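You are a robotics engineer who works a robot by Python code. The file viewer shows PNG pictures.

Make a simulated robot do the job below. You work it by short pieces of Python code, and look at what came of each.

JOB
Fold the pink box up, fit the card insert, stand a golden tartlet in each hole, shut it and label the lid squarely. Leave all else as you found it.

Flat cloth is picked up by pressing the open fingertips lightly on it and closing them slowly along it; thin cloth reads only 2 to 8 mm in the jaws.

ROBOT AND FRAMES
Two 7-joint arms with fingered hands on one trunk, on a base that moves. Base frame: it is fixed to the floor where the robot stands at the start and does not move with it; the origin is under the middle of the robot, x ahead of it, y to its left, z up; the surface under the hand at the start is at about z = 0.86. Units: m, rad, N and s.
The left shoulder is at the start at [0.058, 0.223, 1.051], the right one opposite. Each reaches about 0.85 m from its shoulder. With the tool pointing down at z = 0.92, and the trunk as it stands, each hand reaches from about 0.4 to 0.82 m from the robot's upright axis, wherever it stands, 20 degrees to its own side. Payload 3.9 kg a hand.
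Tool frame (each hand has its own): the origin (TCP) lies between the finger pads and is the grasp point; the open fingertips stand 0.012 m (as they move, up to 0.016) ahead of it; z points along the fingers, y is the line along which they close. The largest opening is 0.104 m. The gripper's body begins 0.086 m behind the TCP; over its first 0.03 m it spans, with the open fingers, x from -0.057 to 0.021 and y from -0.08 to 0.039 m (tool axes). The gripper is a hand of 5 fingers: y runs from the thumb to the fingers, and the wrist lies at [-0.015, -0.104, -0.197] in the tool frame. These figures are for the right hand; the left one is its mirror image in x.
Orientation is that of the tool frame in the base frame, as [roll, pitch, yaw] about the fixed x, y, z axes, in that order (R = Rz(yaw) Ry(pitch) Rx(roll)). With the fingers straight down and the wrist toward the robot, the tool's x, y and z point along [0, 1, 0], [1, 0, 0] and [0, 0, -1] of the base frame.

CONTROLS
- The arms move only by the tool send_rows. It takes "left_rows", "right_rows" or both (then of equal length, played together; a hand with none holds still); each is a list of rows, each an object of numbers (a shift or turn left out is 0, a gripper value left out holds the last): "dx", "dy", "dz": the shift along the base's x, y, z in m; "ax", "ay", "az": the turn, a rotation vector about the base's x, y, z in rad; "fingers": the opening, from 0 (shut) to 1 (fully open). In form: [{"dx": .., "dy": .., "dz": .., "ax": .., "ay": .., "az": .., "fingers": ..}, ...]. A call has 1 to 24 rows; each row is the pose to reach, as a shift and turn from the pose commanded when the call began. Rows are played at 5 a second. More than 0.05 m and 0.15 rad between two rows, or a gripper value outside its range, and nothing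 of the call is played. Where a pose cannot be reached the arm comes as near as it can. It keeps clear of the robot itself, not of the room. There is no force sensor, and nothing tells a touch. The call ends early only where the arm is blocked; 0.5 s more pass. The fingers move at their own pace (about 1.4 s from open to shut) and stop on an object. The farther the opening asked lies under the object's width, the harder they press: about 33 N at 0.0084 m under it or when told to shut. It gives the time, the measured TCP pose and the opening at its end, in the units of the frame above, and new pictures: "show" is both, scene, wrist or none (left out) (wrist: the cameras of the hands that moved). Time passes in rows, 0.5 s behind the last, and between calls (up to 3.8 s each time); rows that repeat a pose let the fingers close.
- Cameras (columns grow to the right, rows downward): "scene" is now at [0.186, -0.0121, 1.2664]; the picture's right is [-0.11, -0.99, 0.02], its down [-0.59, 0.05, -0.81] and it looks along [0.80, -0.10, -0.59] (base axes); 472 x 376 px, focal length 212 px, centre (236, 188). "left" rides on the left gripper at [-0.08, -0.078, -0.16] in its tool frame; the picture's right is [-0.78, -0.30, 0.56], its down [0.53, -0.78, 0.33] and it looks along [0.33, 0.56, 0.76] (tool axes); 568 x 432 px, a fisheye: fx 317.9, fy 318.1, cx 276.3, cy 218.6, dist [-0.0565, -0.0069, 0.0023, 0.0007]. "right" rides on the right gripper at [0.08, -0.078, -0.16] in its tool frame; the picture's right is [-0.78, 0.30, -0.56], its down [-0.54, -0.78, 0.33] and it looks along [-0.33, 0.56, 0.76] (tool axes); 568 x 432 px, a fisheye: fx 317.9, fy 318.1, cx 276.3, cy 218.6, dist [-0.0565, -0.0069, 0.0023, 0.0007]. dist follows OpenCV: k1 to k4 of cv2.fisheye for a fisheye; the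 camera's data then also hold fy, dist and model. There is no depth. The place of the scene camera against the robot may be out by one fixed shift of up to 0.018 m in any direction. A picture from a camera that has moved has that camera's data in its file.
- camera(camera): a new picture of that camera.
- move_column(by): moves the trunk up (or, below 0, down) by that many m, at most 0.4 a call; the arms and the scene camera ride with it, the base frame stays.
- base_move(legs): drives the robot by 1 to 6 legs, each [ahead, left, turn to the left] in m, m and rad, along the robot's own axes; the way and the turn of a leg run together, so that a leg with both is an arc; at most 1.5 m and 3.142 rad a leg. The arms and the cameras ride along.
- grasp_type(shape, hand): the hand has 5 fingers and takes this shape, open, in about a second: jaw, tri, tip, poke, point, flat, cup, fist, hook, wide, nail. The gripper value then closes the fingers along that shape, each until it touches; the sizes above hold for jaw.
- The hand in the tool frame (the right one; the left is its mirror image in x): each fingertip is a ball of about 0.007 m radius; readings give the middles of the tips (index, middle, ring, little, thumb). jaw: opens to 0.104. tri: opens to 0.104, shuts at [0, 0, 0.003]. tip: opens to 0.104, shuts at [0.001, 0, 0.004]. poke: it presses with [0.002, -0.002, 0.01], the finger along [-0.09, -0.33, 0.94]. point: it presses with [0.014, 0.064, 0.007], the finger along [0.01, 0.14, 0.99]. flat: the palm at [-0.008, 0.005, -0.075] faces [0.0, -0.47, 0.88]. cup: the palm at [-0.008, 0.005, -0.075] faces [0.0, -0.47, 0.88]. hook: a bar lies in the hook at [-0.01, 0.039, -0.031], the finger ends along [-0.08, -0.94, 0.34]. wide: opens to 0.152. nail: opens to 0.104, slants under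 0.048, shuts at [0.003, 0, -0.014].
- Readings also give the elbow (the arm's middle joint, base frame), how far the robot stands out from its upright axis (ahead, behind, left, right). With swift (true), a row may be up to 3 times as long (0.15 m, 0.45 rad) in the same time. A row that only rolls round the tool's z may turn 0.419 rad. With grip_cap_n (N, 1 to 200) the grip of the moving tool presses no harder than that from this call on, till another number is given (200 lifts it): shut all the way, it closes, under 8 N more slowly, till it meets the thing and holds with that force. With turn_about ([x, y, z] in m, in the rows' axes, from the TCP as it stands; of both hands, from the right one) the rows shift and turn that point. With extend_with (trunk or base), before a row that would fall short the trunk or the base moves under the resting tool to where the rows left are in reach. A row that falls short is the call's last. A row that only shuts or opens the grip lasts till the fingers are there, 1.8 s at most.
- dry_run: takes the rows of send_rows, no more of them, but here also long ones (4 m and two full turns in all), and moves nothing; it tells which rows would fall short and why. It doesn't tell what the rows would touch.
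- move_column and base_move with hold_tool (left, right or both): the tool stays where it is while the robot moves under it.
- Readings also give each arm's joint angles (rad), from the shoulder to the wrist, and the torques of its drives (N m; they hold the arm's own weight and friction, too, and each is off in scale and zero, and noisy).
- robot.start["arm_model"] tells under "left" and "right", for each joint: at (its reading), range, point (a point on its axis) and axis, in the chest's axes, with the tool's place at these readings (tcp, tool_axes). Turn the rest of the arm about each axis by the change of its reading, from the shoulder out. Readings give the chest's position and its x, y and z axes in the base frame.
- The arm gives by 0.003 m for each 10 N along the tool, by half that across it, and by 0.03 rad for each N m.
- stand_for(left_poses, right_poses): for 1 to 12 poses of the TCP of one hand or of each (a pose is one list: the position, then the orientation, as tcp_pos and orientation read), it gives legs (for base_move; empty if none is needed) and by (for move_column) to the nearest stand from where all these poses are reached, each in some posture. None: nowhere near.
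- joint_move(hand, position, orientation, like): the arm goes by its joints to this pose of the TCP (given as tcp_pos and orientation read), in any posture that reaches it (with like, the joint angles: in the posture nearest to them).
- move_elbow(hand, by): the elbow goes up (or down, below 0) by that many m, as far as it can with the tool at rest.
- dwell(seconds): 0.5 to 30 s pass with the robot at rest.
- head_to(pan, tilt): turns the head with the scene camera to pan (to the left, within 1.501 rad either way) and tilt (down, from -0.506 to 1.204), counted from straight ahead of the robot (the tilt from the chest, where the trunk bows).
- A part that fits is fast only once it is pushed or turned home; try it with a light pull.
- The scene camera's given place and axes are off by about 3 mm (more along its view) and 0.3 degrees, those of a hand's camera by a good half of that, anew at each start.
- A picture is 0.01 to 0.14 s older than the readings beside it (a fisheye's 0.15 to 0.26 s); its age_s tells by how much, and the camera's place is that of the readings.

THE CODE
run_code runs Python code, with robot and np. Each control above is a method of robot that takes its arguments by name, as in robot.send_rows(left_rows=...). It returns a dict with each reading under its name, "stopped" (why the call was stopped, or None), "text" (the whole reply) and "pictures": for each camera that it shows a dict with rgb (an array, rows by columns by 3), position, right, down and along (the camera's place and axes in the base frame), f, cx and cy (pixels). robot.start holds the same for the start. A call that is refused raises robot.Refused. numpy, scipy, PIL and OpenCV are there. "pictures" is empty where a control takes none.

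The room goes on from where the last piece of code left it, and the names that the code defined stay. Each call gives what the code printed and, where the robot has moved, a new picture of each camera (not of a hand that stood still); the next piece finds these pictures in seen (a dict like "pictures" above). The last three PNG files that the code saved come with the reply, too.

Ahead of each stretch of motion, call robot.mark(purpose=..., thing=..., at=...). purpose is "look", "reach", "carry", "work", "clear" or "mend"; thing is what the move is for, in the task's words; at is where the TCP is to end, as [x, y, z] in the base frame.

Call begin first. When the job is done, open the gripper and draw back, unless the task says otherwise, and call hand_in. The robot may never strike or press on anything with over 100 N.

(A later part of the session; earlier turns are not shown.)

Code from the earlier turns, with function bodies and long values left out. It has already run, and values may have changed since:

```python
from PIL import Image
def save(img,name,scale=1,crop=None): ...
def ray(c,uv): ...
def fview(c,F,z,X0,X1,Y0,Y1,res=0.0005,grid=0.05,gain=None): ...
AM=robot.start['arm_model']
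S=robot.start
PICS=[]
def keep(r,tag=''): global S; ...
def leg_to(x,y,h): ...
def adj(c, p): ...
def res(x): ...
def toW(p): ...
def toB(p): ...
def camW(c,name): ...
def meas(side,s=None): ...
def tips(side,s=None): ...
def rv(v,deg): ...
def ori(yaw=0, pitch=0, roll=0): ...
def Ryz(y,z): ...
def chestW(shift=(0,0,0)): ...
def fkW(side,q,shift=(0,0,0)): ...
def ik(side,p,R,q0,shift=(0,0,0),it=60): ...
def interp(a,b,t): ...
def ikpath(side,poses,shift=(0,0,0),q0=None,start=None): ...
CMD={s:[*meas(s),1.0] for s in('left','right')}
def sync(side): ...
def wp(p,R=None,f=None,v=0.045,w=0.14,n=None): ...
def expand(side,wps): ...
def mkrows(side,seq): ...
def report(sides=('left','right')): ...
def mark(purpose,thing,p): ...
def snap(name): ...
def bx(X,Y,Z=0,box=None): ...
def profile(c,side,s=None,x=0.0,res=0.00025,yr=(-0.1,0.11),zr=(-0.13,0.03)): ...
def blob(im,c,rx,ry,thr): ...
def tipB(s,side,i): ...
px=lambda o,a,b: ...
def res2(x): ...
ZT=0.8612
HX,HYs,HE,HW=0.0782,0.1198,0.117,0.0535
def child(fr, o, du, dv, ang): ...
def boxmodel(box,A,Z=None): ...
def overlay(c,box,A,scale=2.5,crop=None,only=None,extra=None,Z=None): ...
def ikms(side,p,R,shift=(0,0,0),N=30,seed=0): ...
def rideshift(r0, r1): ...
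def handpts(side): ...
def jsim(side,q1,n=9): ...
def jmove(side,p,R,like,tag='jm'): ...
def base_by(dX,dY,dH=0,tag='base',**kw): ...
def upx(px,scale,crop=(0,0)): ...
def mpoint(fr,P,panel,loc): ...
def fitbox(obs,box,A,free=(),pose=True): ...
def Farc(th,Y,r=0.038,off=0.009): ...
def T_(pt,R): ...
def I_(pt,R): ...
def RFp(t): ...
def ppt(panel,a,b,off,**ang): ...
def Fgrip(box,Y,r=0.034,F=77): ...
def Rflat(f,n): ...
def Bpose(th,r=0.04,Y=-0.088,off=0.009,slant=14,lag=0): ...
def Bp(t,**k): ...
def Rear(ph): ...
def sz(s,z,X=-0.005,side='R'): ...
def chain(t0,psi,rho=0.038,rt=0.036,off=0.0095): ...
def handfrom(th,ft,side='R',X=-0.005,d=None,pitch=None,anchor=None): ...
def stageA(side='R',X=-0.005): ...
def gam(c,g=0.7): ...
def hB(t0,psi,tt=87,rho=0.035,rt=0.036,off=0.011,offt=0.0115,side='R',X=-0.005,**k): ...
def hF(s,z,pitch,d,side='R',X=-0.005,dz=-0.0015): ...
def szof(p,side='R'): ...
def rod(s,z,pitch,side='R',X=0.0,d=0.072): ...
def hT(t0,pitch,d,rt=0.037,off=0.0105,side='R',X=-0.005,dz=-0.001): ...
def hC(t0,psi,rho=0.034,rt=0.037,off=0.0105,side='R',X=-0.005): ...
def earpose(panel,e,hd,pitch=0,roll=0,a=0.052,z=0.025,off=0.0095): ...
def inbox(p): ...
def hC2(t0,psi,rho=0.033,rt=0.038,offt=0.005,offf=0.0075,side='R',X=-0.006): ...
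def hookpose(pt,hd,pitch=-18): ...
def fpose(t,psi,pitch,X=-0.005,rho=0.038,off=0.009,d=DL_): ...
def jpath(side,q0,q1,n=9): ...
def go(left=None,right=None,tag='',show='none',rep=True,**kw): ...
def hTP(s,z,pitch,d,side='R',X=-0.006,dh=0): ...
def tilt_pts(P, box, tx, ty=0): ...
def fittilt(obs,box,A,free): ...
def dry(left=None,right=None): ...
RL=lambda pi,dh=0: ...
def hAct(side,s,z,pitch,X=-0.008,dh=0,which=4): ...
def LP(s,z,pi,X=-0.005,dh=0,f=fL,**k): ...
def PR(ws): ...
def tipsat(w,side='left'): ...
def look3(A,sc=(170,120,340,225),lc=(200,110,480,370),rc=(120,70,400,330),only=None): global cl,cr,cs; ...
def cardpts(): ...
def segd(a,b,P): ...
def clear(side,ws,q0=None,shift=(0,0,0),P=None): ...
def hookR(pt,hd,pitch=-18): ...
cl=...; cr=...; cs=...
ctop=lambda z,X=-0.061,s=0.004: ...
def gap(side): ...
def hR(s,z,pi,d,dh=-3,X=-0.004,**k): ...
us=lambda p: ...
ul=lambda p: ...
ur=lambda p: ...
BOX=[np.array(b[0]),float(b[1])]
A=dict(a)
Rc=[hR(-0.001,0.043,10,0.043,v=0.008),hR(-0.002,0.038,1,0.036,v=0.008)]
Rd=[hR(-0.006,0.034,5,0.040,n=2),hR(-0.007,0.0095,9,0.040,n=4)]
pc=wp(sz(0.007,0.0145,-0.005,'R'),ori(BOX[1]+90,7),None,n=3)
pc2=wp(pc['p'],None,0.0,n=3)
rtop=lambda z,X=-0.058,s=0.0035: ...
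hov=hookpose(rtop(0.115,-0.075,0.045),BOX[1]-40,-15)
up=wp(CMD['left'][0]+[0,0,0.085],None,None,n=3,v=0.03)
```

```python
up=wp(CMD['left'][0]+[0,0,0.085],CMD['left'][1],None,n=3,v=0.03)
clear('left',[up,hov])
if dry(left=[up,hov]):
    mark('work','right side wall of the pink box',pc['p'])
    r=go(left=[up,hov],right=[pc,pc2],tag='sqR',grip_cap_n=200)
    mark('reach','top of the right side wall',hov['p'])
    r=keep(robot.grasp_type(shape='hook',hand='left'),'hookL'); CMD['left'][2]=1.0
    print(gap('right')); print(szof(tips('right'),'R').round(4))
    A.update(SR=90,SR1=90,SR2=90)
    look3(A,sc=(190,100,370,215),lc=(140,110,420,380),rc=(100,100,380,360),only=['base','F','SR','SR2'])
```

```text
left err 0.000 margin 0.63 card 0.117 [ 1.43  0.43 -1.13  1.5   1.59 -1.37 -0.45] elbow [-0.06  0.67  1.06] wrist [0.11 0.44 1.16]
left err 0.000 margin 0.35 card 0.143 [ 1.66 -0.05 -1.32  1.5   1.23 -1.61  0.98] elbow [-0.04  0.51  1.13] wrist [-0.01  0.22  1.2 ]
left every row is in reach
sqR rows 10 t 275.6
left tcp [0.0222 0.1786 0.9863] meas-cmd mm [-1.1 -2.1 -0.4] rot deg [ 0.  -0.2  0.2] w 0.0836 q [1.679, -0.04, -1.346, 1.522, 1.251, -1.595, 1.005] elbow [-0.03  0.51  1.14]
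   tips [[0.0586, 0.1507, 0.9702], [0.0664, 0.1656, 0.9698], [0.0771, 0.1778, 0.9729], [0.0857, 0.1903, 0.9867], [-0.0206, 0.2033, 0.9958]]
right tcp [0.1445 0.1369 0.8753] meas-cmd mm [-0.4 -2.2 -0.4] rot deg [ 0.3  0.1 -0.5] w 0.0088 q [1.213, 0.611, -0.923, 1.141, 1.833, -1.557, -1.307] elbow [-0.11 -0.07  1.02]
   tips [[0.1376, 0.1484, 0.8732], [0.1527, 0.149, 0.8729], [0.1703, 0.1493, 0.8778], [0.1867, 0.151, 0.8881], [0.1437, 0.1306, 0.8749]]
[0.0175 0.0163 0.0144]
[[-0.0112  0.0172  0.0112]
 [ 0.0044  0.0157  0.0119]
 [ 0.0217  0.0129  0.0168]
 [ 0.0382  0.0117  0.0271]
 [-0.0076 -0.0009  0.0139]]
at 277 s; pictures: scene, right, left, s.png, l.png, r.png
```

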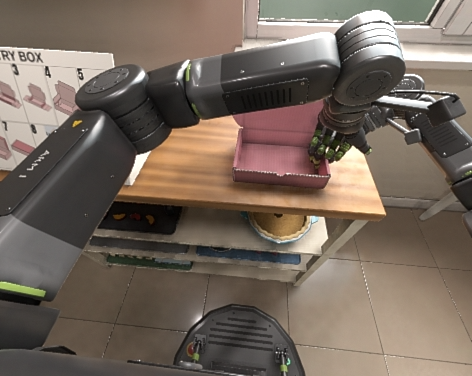

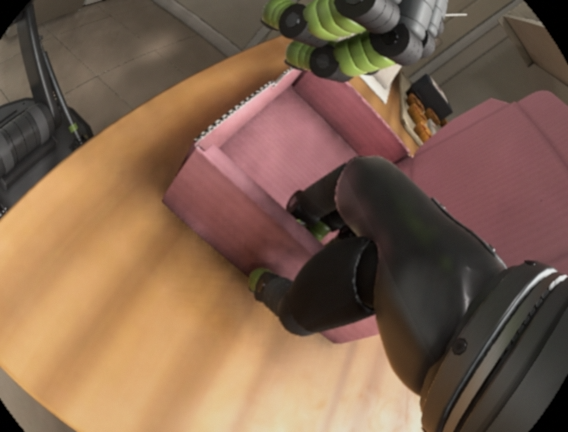

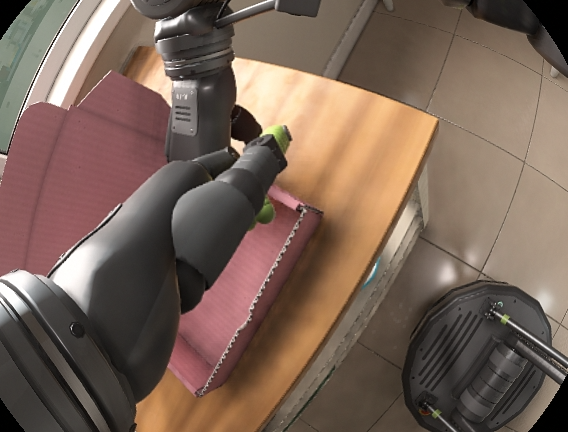

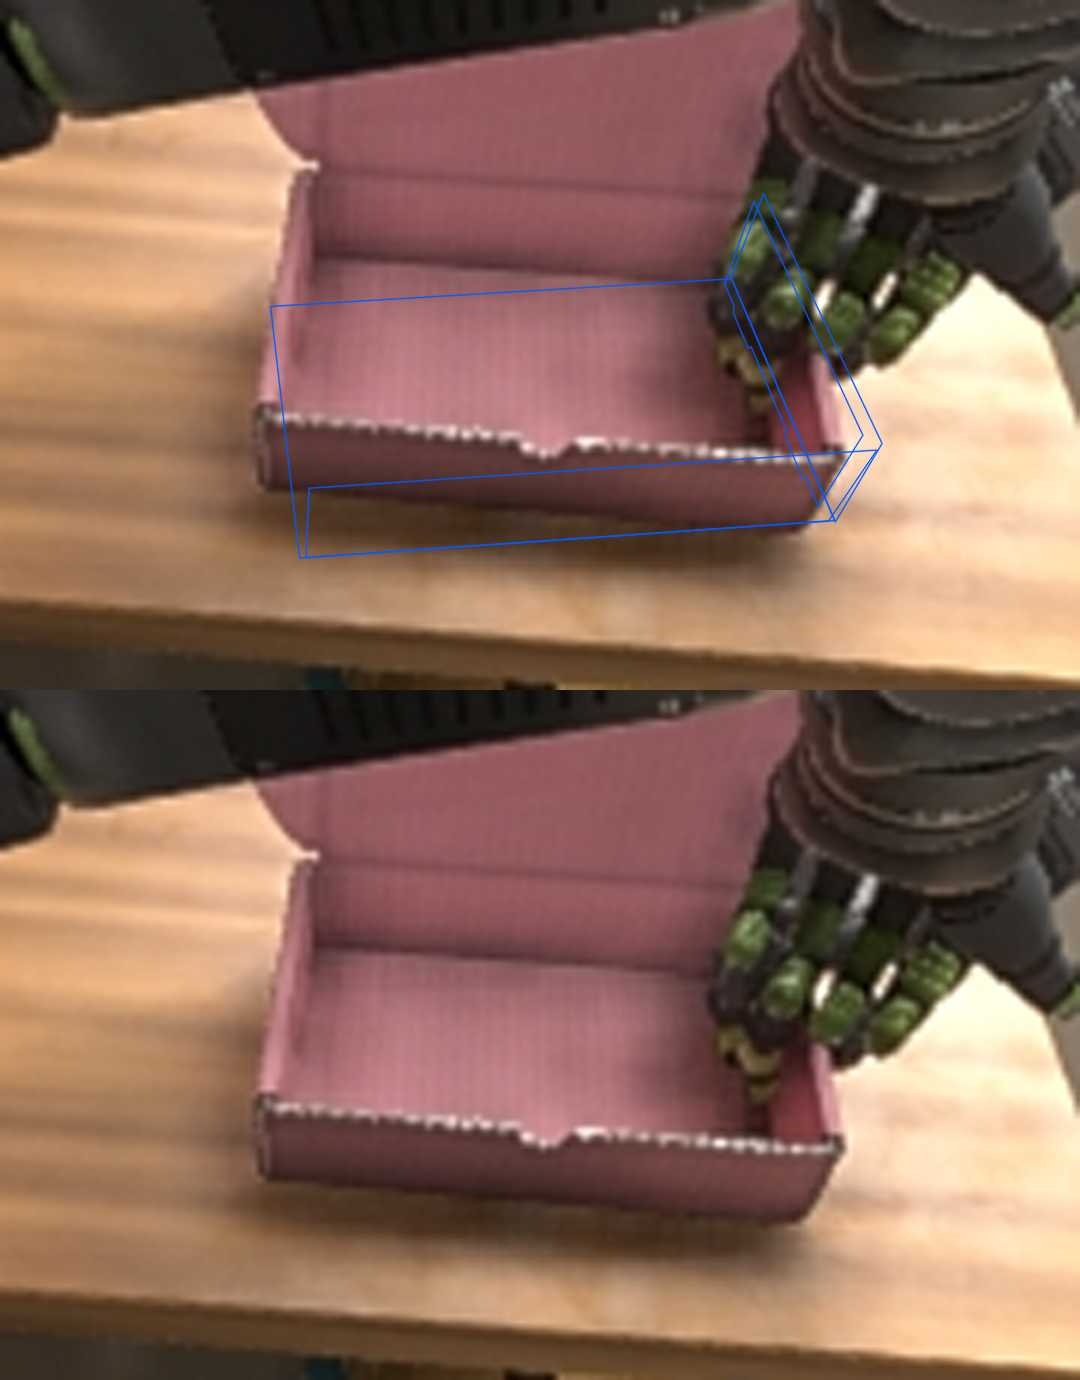

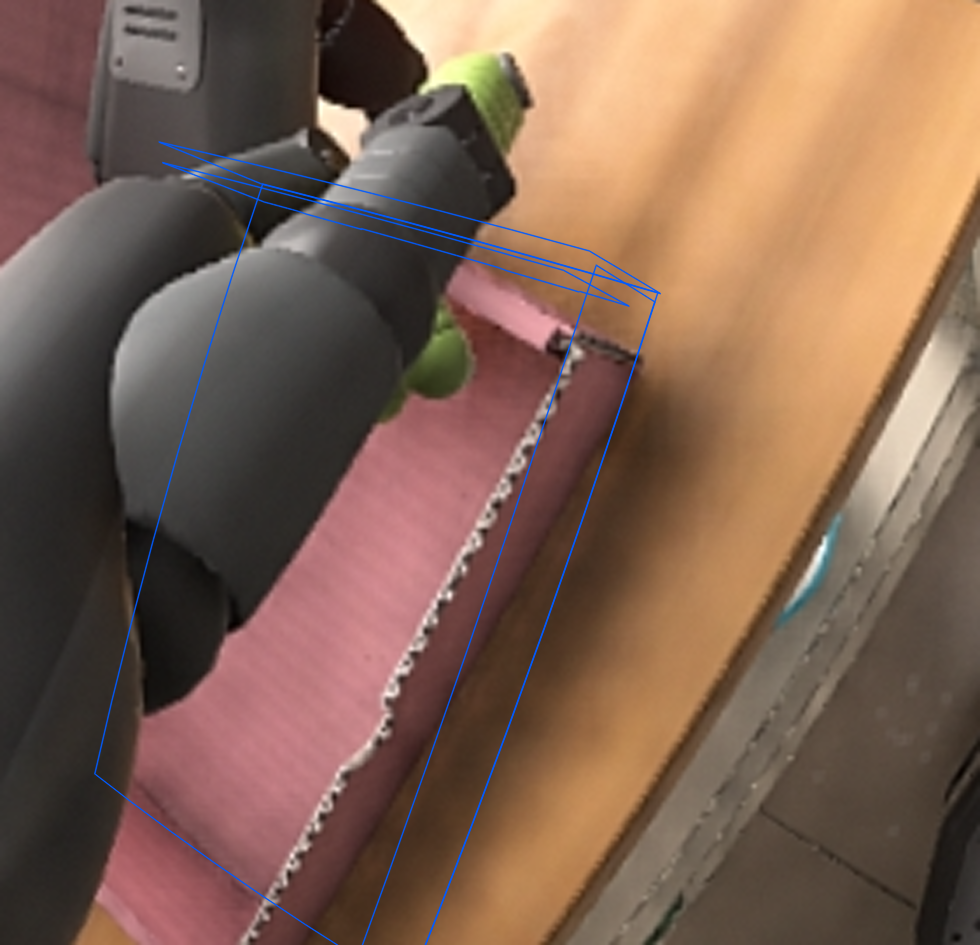

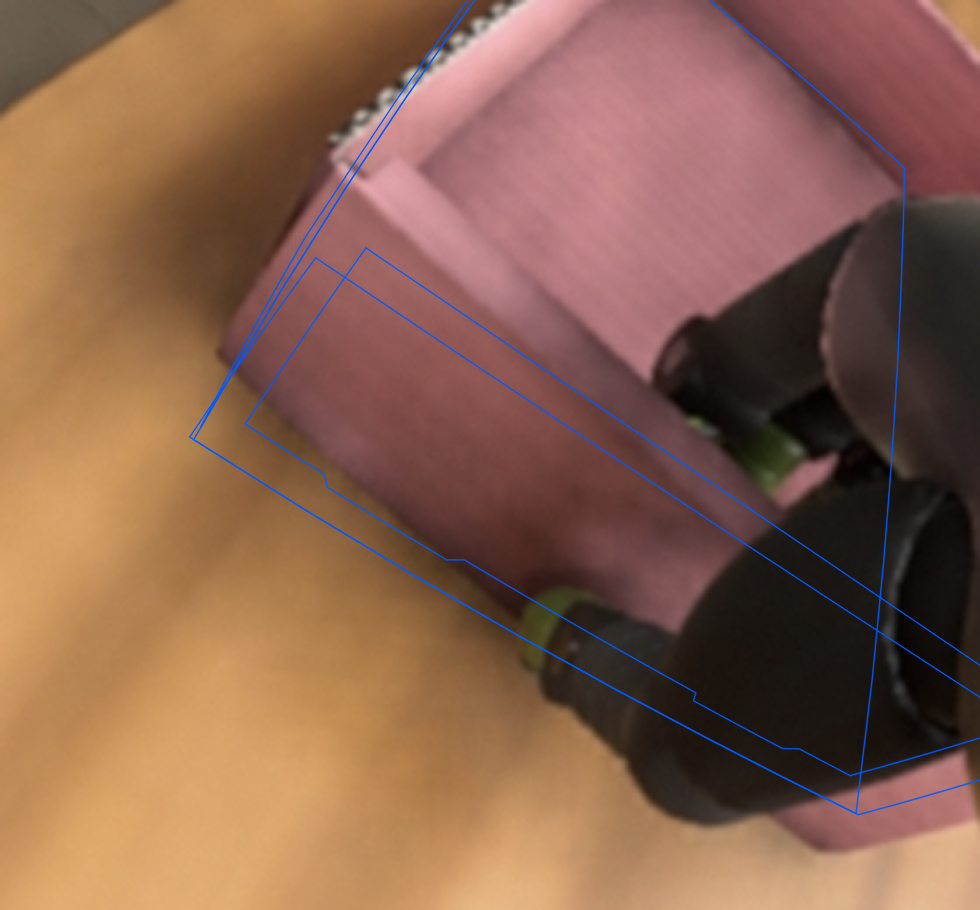

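```python
us=lambda p:upx(p,6,(190,100)); ul=lambda p:upx(p,3.5,(140,110)); ur=lambda p:upx(p,3.5,(100,100))
obs=[(cs,'F',(0,HE),us((268,487))),(cs,'F',(HW,HE),us((268,415))),(cs,'F',(HW,-HE),us((836,458))),(cs,'F',(0,-HE),us((798,532))),(cs,'B',(HW,HE),us((303,168))),
(cl,'F',(HW,-HE),ul((577,352))),(cl,'SR',(0,-0.079),ul((640,360))),
(cr,'SR',(0,-0.079),ur((220,355))),(cr,'SR',(0,0.079),ur((820,850))),(cr,'F',(HW,-HE),ur((335,145)))]
b2,a2,tl=fittilt(obs,[np.array([0.15,0.255]),0.],A,('F','B'))
BOX=[np.array(b2[0]),float(b2[1])]
print(szof(tips('right'),'R').round(4))
hd=BOX[1]-28
W=[hookpose(rtop(0.072),hd),hookpose(rtop(0.056),hd),hookpose(rtop(0.033),hd)]
W[0]['n']=3;W[1]['n']=2;W[2]['n']=5
Rw=[wp(CMD['right'][0]+[0,0,-0.001],None,0.0,n=5),wp(CMD['right'][0]+[0,0,-0.009],None,0.0,n=5)]
print(dry(left=W))
```

```text
fit [array([0.1479, 0.2569]), np.float64(-0.6060900706611589)] tilt [-0.8  1.2] {'F': 83.6, 'B': 85.7} res [0.8 0.7 0.8 1.9 0.8 3.6 2.5 1.  0.2 0.3]
[[-0.0097  0.0109  0.0112]
 [ 0.0059  0.0123  0.0119]
 [ 0.0235  0.0127  0.0168]
 [ 0.04    0.0145  0.0271]
 [-0.0029 -0.0062  0.0139]]
left every row is in reach
True
at 277 s; pictures: scene
```

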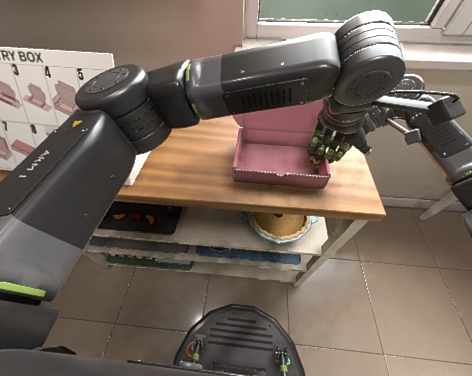

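```python
mark('work','top of the right side wall',W[-1]['p'])
r=go(left=W,right=Rw,tag='topR3')
print('gap',gap('right')); print(szof(tips('left'),'R').round(4)); print(szof(tips('right'),'R').round(4)); print(S['left_joint torques'])
look3(A,sc=(190,100,370,215),lc=(140,110,420,380),rc=(100,100,380,360),only=['base','F','SR','SR1'])
```

```text
topR3 rows 10 t 279.7
left tcp [0.0431 0.1532 0.9206] meas-cmd mm [ 0.9 -2.6 13.4] rot deg [-1.  -2.5  0.3] w 0.0392 q [1.669, -0.115, -1.539, 1.36, 1.258, -1.4, 1.007] elbow [-0.04  0.49  1.13]
   tips [[0.0713, 0.1287, 0.9274], [0.0785, 0.1453, 0.9241], [0.086, 0.162, 0.9286], [0.0909, 0.1812, 0.9437], [0.0697, 0.083, 0.9484]]
right tcp [0.145  0.1373 0.8746] meas-cmd mm [ 0.1 -1.8  7.9] rot deg [-0.   0.2 -0.7] w 0.0095 q [1.218, 0.6, -0.925, 1.114, 1.829, -1.564, -1.316] elbow [-0.1  -0.07  1.02]
   tips [[0.1371, 0.1471, 0.8723], [0.1532, 0.1493, 0.8721], [0.1708, 0.1496, 0.877], [0.1873, 0.1513, 0.8872], [0.1437, 0.1303, 0.8737]]
gap [0.0174 0.017  0.0151]
[[-0.0752 -0.0092  0.0662]
 [-0.0682  0.0075  0.0629]
 [-0.061   0.0243  0.0674]
 [-0.0562  0.0435  0.0825]
 [-0.0764 -0.0549  0.0872]]
[[-0.0097  0.0099  0.0111]
 [ 0.0064  0.0123  0.0109]
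 [ 0.024   0.0128  0.0158]
 [ 0.0405  0.0146  0.026 ]
 [-0.0029 -0.0068  0.0125]]
[5.54, 1.51, -2.36, -0.26, 0.92, -0.61, 0.0]
at 280 s; pictures: scene, left, s.png, l.png, r.png
```

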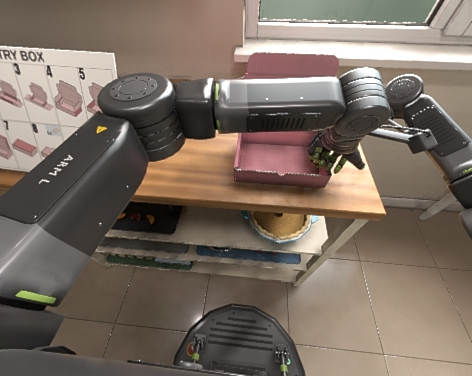

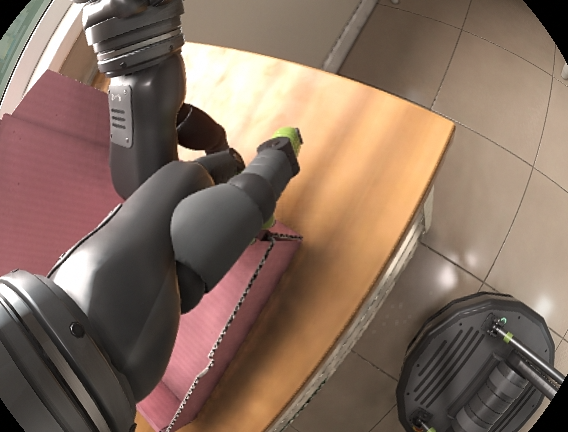

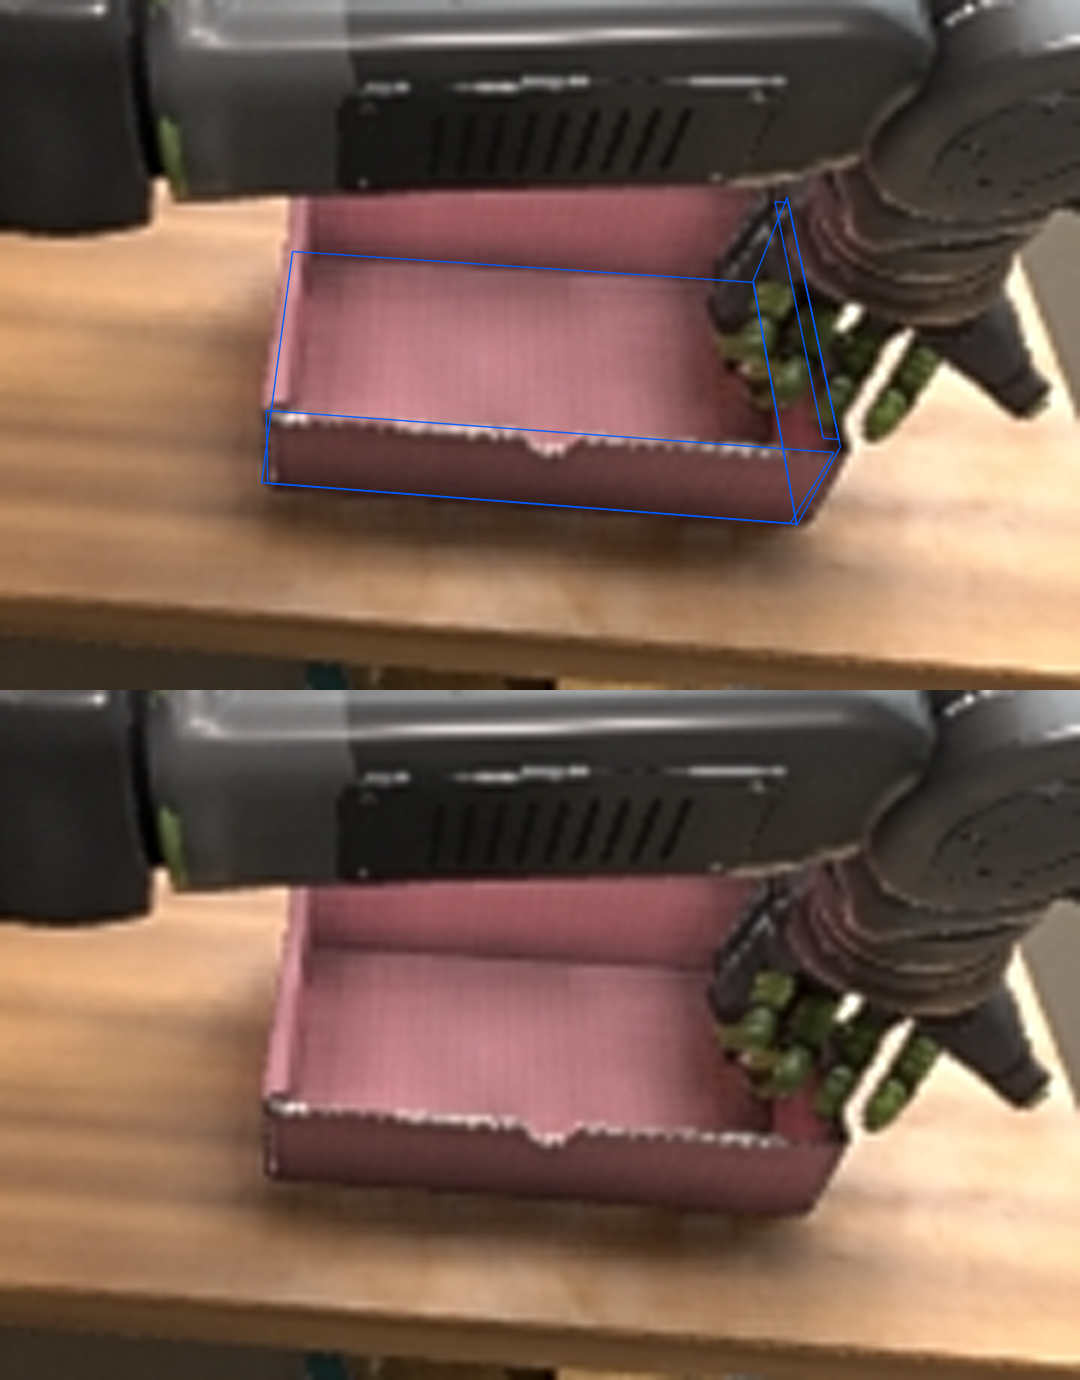

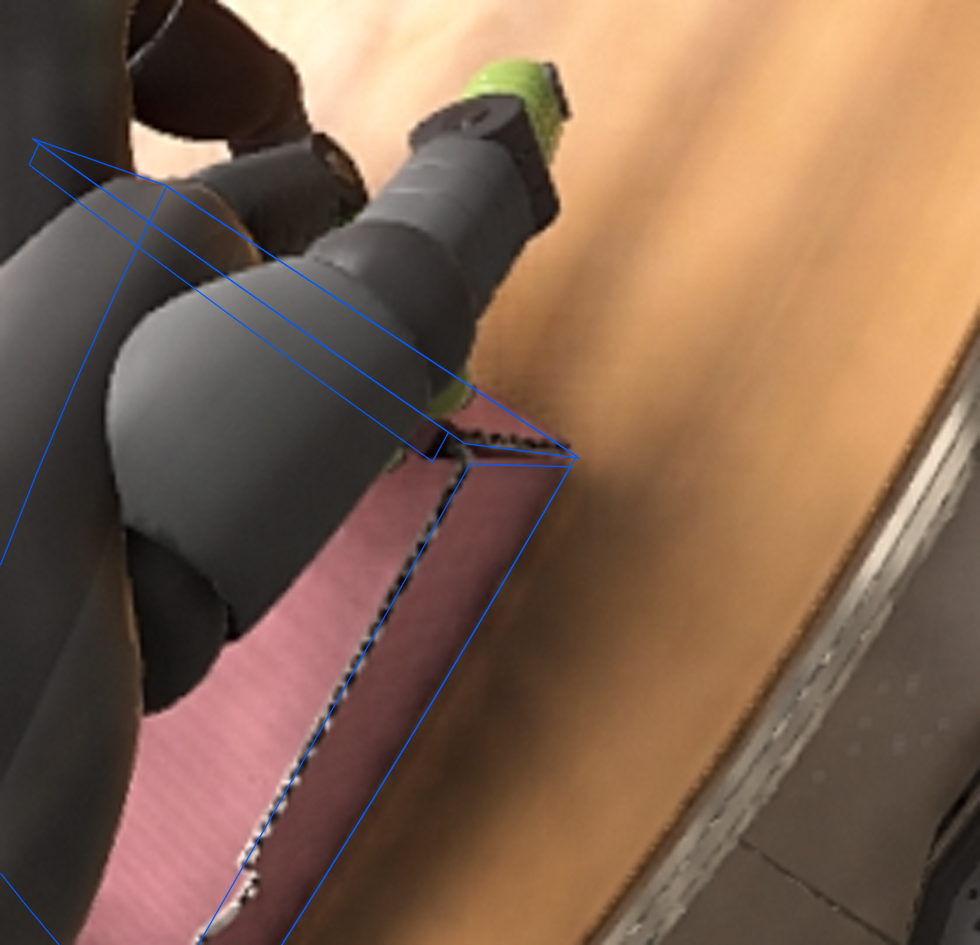

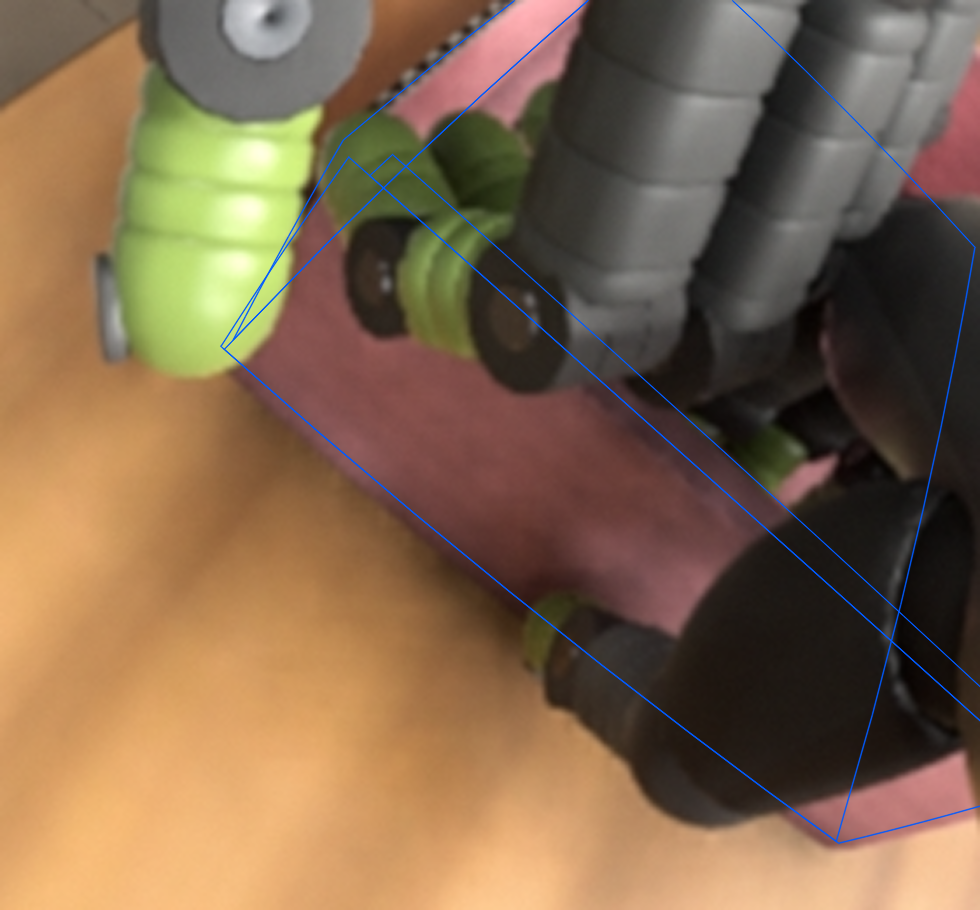

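```python
yr=ori(BOX[1]+90,0)[:,1]
p1=CMD['right'][0]+yr*0.005+[0,0,0.012]
up=hookpose(rtop(0.078),hd); up['n']=2
away=wp([0.01,0.33,ZT+0.16],ori(-40,-2),1.0,n=5)
Rw=[wp(p1-[0,0,0.008],None,0.26,n=3),wp(p1,None,0.26,n=2)]
Lw=[wp(*CMD['left'],n=3),up,away]
mark('clear','right side wall of the pink box',away['p'])
r=go(left=Lw,right=Rw,tag='testR3')
print('gap',gap('right')); print(szof(tips('right'),'R').round(4))
look3(A,sc=(190,100,370,215),lc=(140,60,420,330),rc=(100,60,380,320),only=['base','F','SR','SR2'])
```

```text
testR3 rows 10 t 282.2
left tcp [0.0073 0.3316 1.0227] meas-cmd mm [-2.7  1.6  1.5] rot deg [-0.1 -0.1 -0.2] w 0.0398 q [1.772, 0.557, -1.349, 2.101, 1.333, -1.367, 0.887] elbow [-0.08  0.7   1.16]
   tips [[0.0279, 0.3034, 1.0378], [0.0426, 0.3152, 1.0321], [0.0495, 0.333, 1.0365], [0.0553, 0.3531, 1.0517], [0.0128, 0.2627, 1.0631]]
right tcp [0.1456 0.1422 0.879 ] meas-cmd mm [ 0.6 -1.9  0.3] rot deg [-0.  -0.  -0.3] w 0.0277 q [1.222, 0.6, -0.92, 1.14, 1.824, -1.564, -1.297] elbow [-0.11 -0.07  1.02]
   tips [[0.1362, 0.1616, 0.8774], [0.153, 0.1648, 0.8788], [0.1699, 0.1667, 0.8812], [0.1835, 0.1702, 0.8938], [0.1497, 0.1211, 0.8738]]
gap [0.0423 0.0429 0.0422]
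[[-0.0107  0.0244  0.0162]
 [ 0.006   0.0278  0.0176]
 [ 0.0229  0.0299  0.02  ]
 [ 0.0365  0.0336  0.0326]
 [ 0.0032 -0.0159  0.0126]]
at 282 s; pictures: scene, right, left, s.png, l.png, r.png
```

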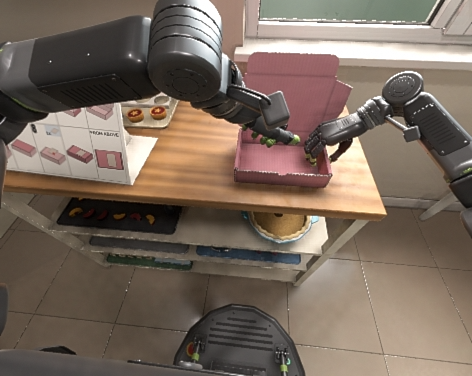

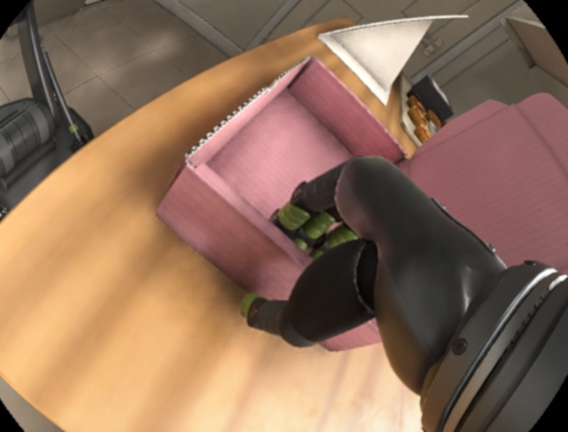

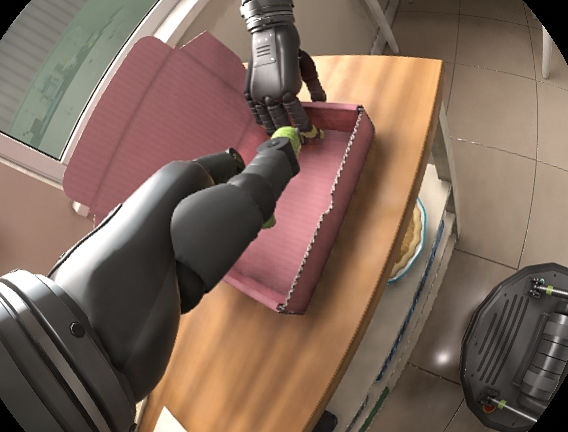

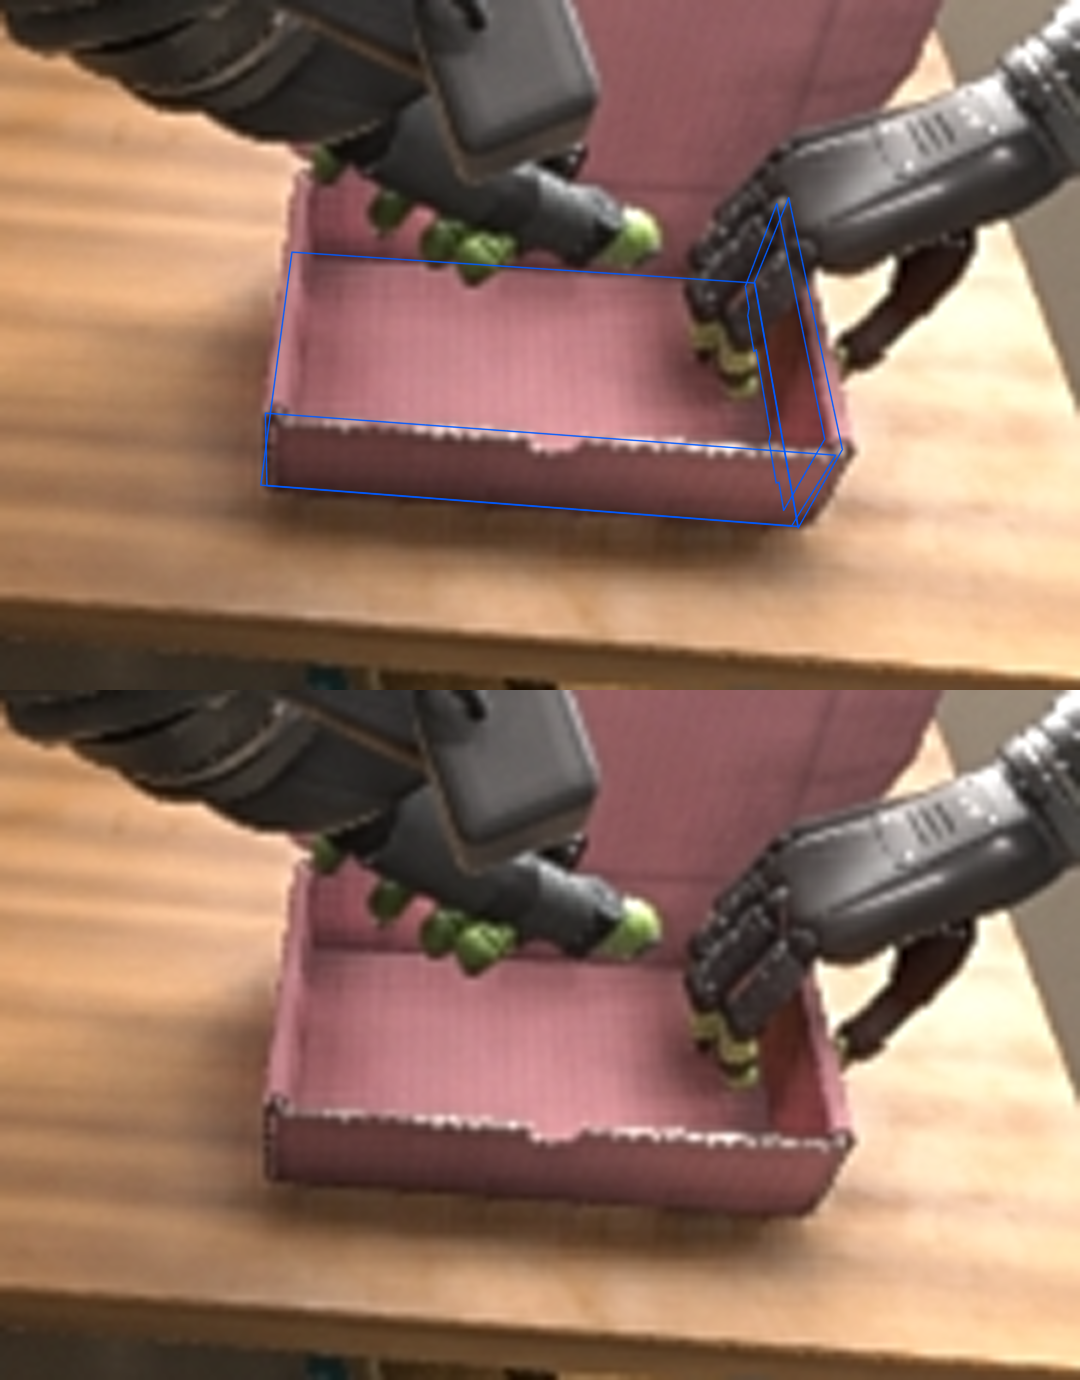

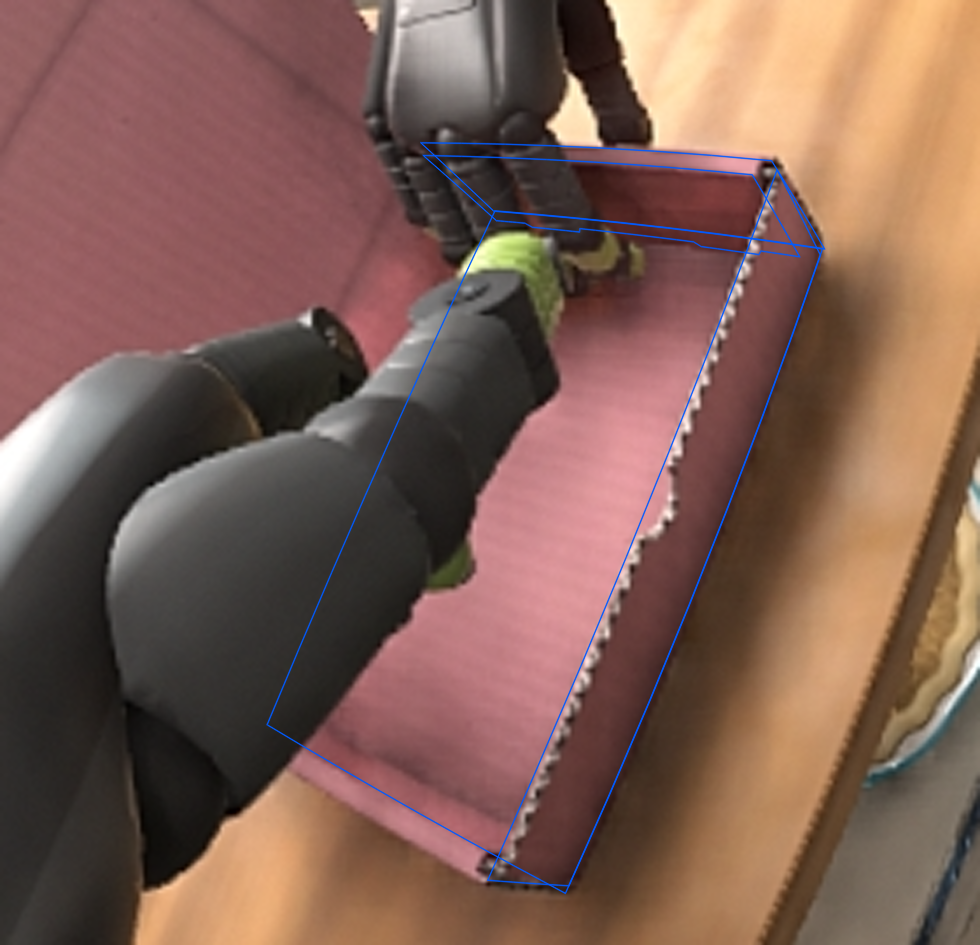

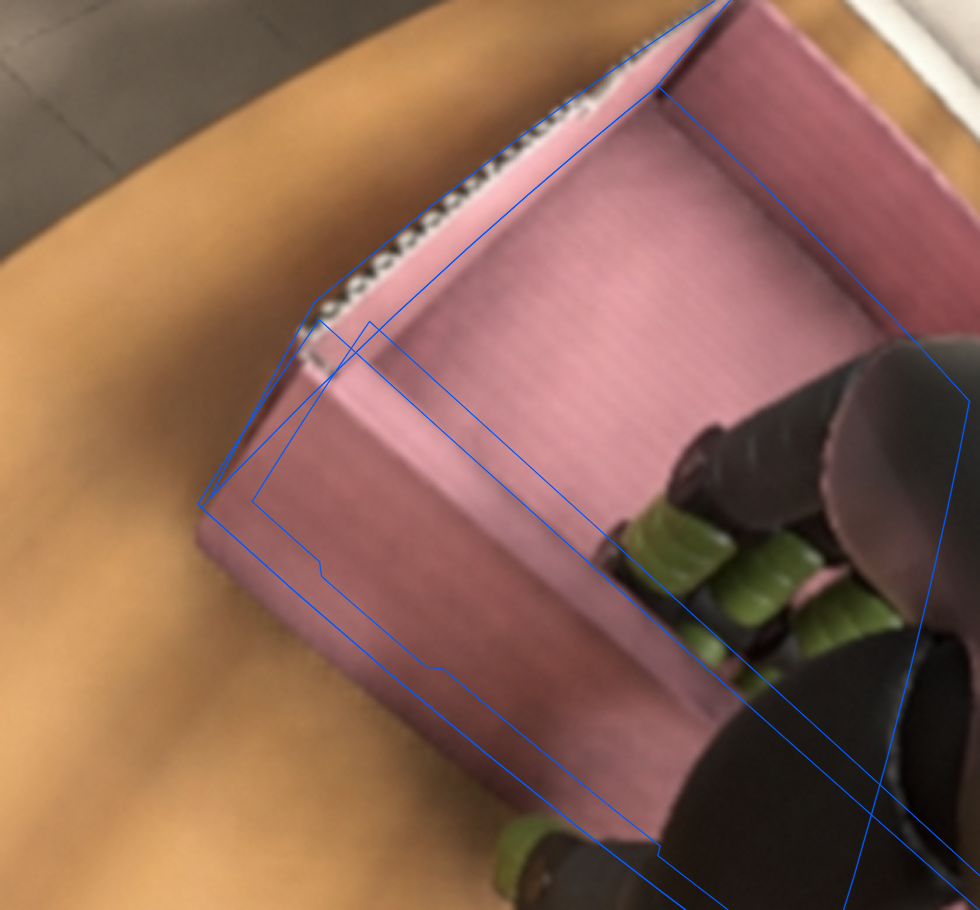

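```python
print([(i,p[0],p[1],p[3]['t']) for i,p in enumerate(PICS) if p[1]=='scene'][:200:3])
idx=[i for i,p in enumerate(PICS) if p[1]=='right' and abs(p[3]['t']-266.8)<0.2][-1]
c=camW(PICS[idx][2],'right'); save(c,'r.png',2.5,crop=(280,0,568,260))
```

```text
[(0, 'base1', 'scene', 5.0), (5, 'snap', 'scene', 35.9), (19, 'snap', 'scene', 68.1), (27, 'snap', 'scene', 86.4), (34, 'snap', 'scene', 105.5), (44, 'snap', 'scene', 131.7), (54, 'snap', 'scene', 137.6), (63, 'snap', 'scene', 143.5), (70, 'snap', 'scene', 149.2), (79, 'snap', 'scene', 157.3), (88, 'snap', 'scene', 166.6), (97, 'snap', 'scene', 172.6), (106, 'snap', 'scene', 178.0), (115, 'snap', 'scene', 184.2), (124, 'base3', 'scene', 193.6), (131, 'snap', 'scene', 209.4), (140, 'snap', 'scene', 219.5), (149, 'snap', 'scene', 231.1), (158, 'toL', 'scene', 235.7), (167, 'snap', 'scene', 238.1), (176, 'snap', 'scene', 245.0), (185, 'snap', 'scene', 251.7), (194, 'snap', 'scene', 257.3), (203, 'snap', 'scene', 262.8), (212, 'snap', 'scene', 270.5), (221, 'snap', 'scene', 279.7)]
at 282 s; pictures: r.png
```

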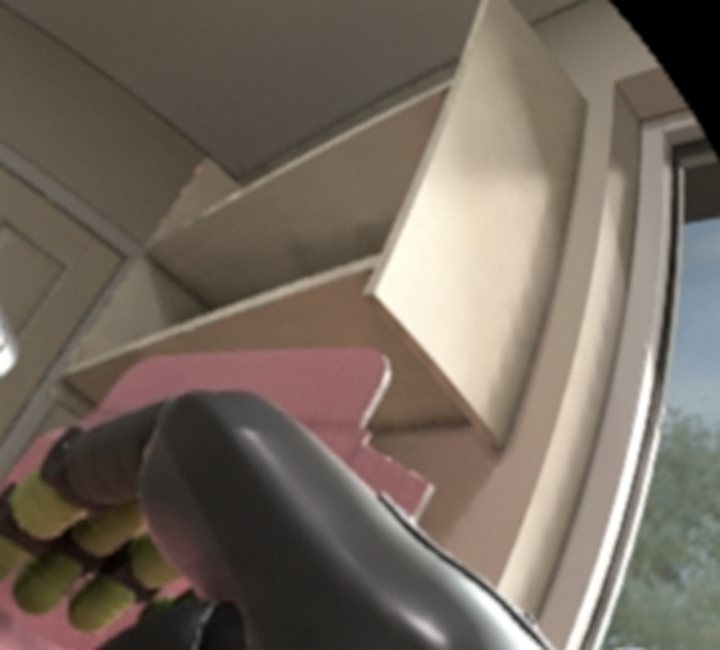

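```python
u=lambda p:upx(p,2.5,(280,0))
d=ray(c,u((502,448))); o=np.array(c['position']); pb=o+d*(0.61-o[0])/d[0]; print('back bottom',pb)
d=ray(c,u((372,293))); pf=o+d*(pb[1]-o[1])/d[1]; print('front bottom',pf)
d=ray(c,u((52,378))); pf2=o+d*(pf[2]-o[2])/d[2]; print('front far',pf2)
print(np.array(AM['left']['range']))
print(np.array(AM['left']['point']).round(3))
ims=[]
FW=(np.array([0,0.]),np.array([1.,0,0]),np.array([0,1.,0]))
for i in (0,131,158):
    cc=camW(PICS[i][2],'scene'); print(i,np.array(cc['position']).round(3))
    ims.append(fview(cc,FW,ZT+0.03,0.2,0.62,0.55,1.15,res=0.0007))
Image.fromarray(np.vstack(ims)).save('s.png')
save(PICS[0][2],'l.png',3)
```

```text
back bottom [0.61   0.4401 1.3434]
front bottom [0.3821 0.4401 1.3437]
front far [0.3502 1.2261 1.3437]
[[-1.1519  2.9671]
 [-0.4014  2.5656]
 [-2.5656  2.5656]
 [ 0.0349  2.5133]
 [-2.8623  2.8623]
 [-2.0071  2.0071]
 [-3.002   3.002 ]]
[[ 0.037  0.154  0.   ]
 [ 0.037  0.223  0.   ]
 [ 0.114  0.285 -0.004]
 [ 0.301  0.419  0.   ]
 [ 0.334  0.363  0.075]
 [ 0.369  0.227  0.225]
 [ 0.409  0.227  0.187]]
0 [-0.297  0.187  1.441]
131 [-0.285  0.341  1.317]
158 [-0.285  0.341  1.317]
at 282 s; pictures: s.png, l.png
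```

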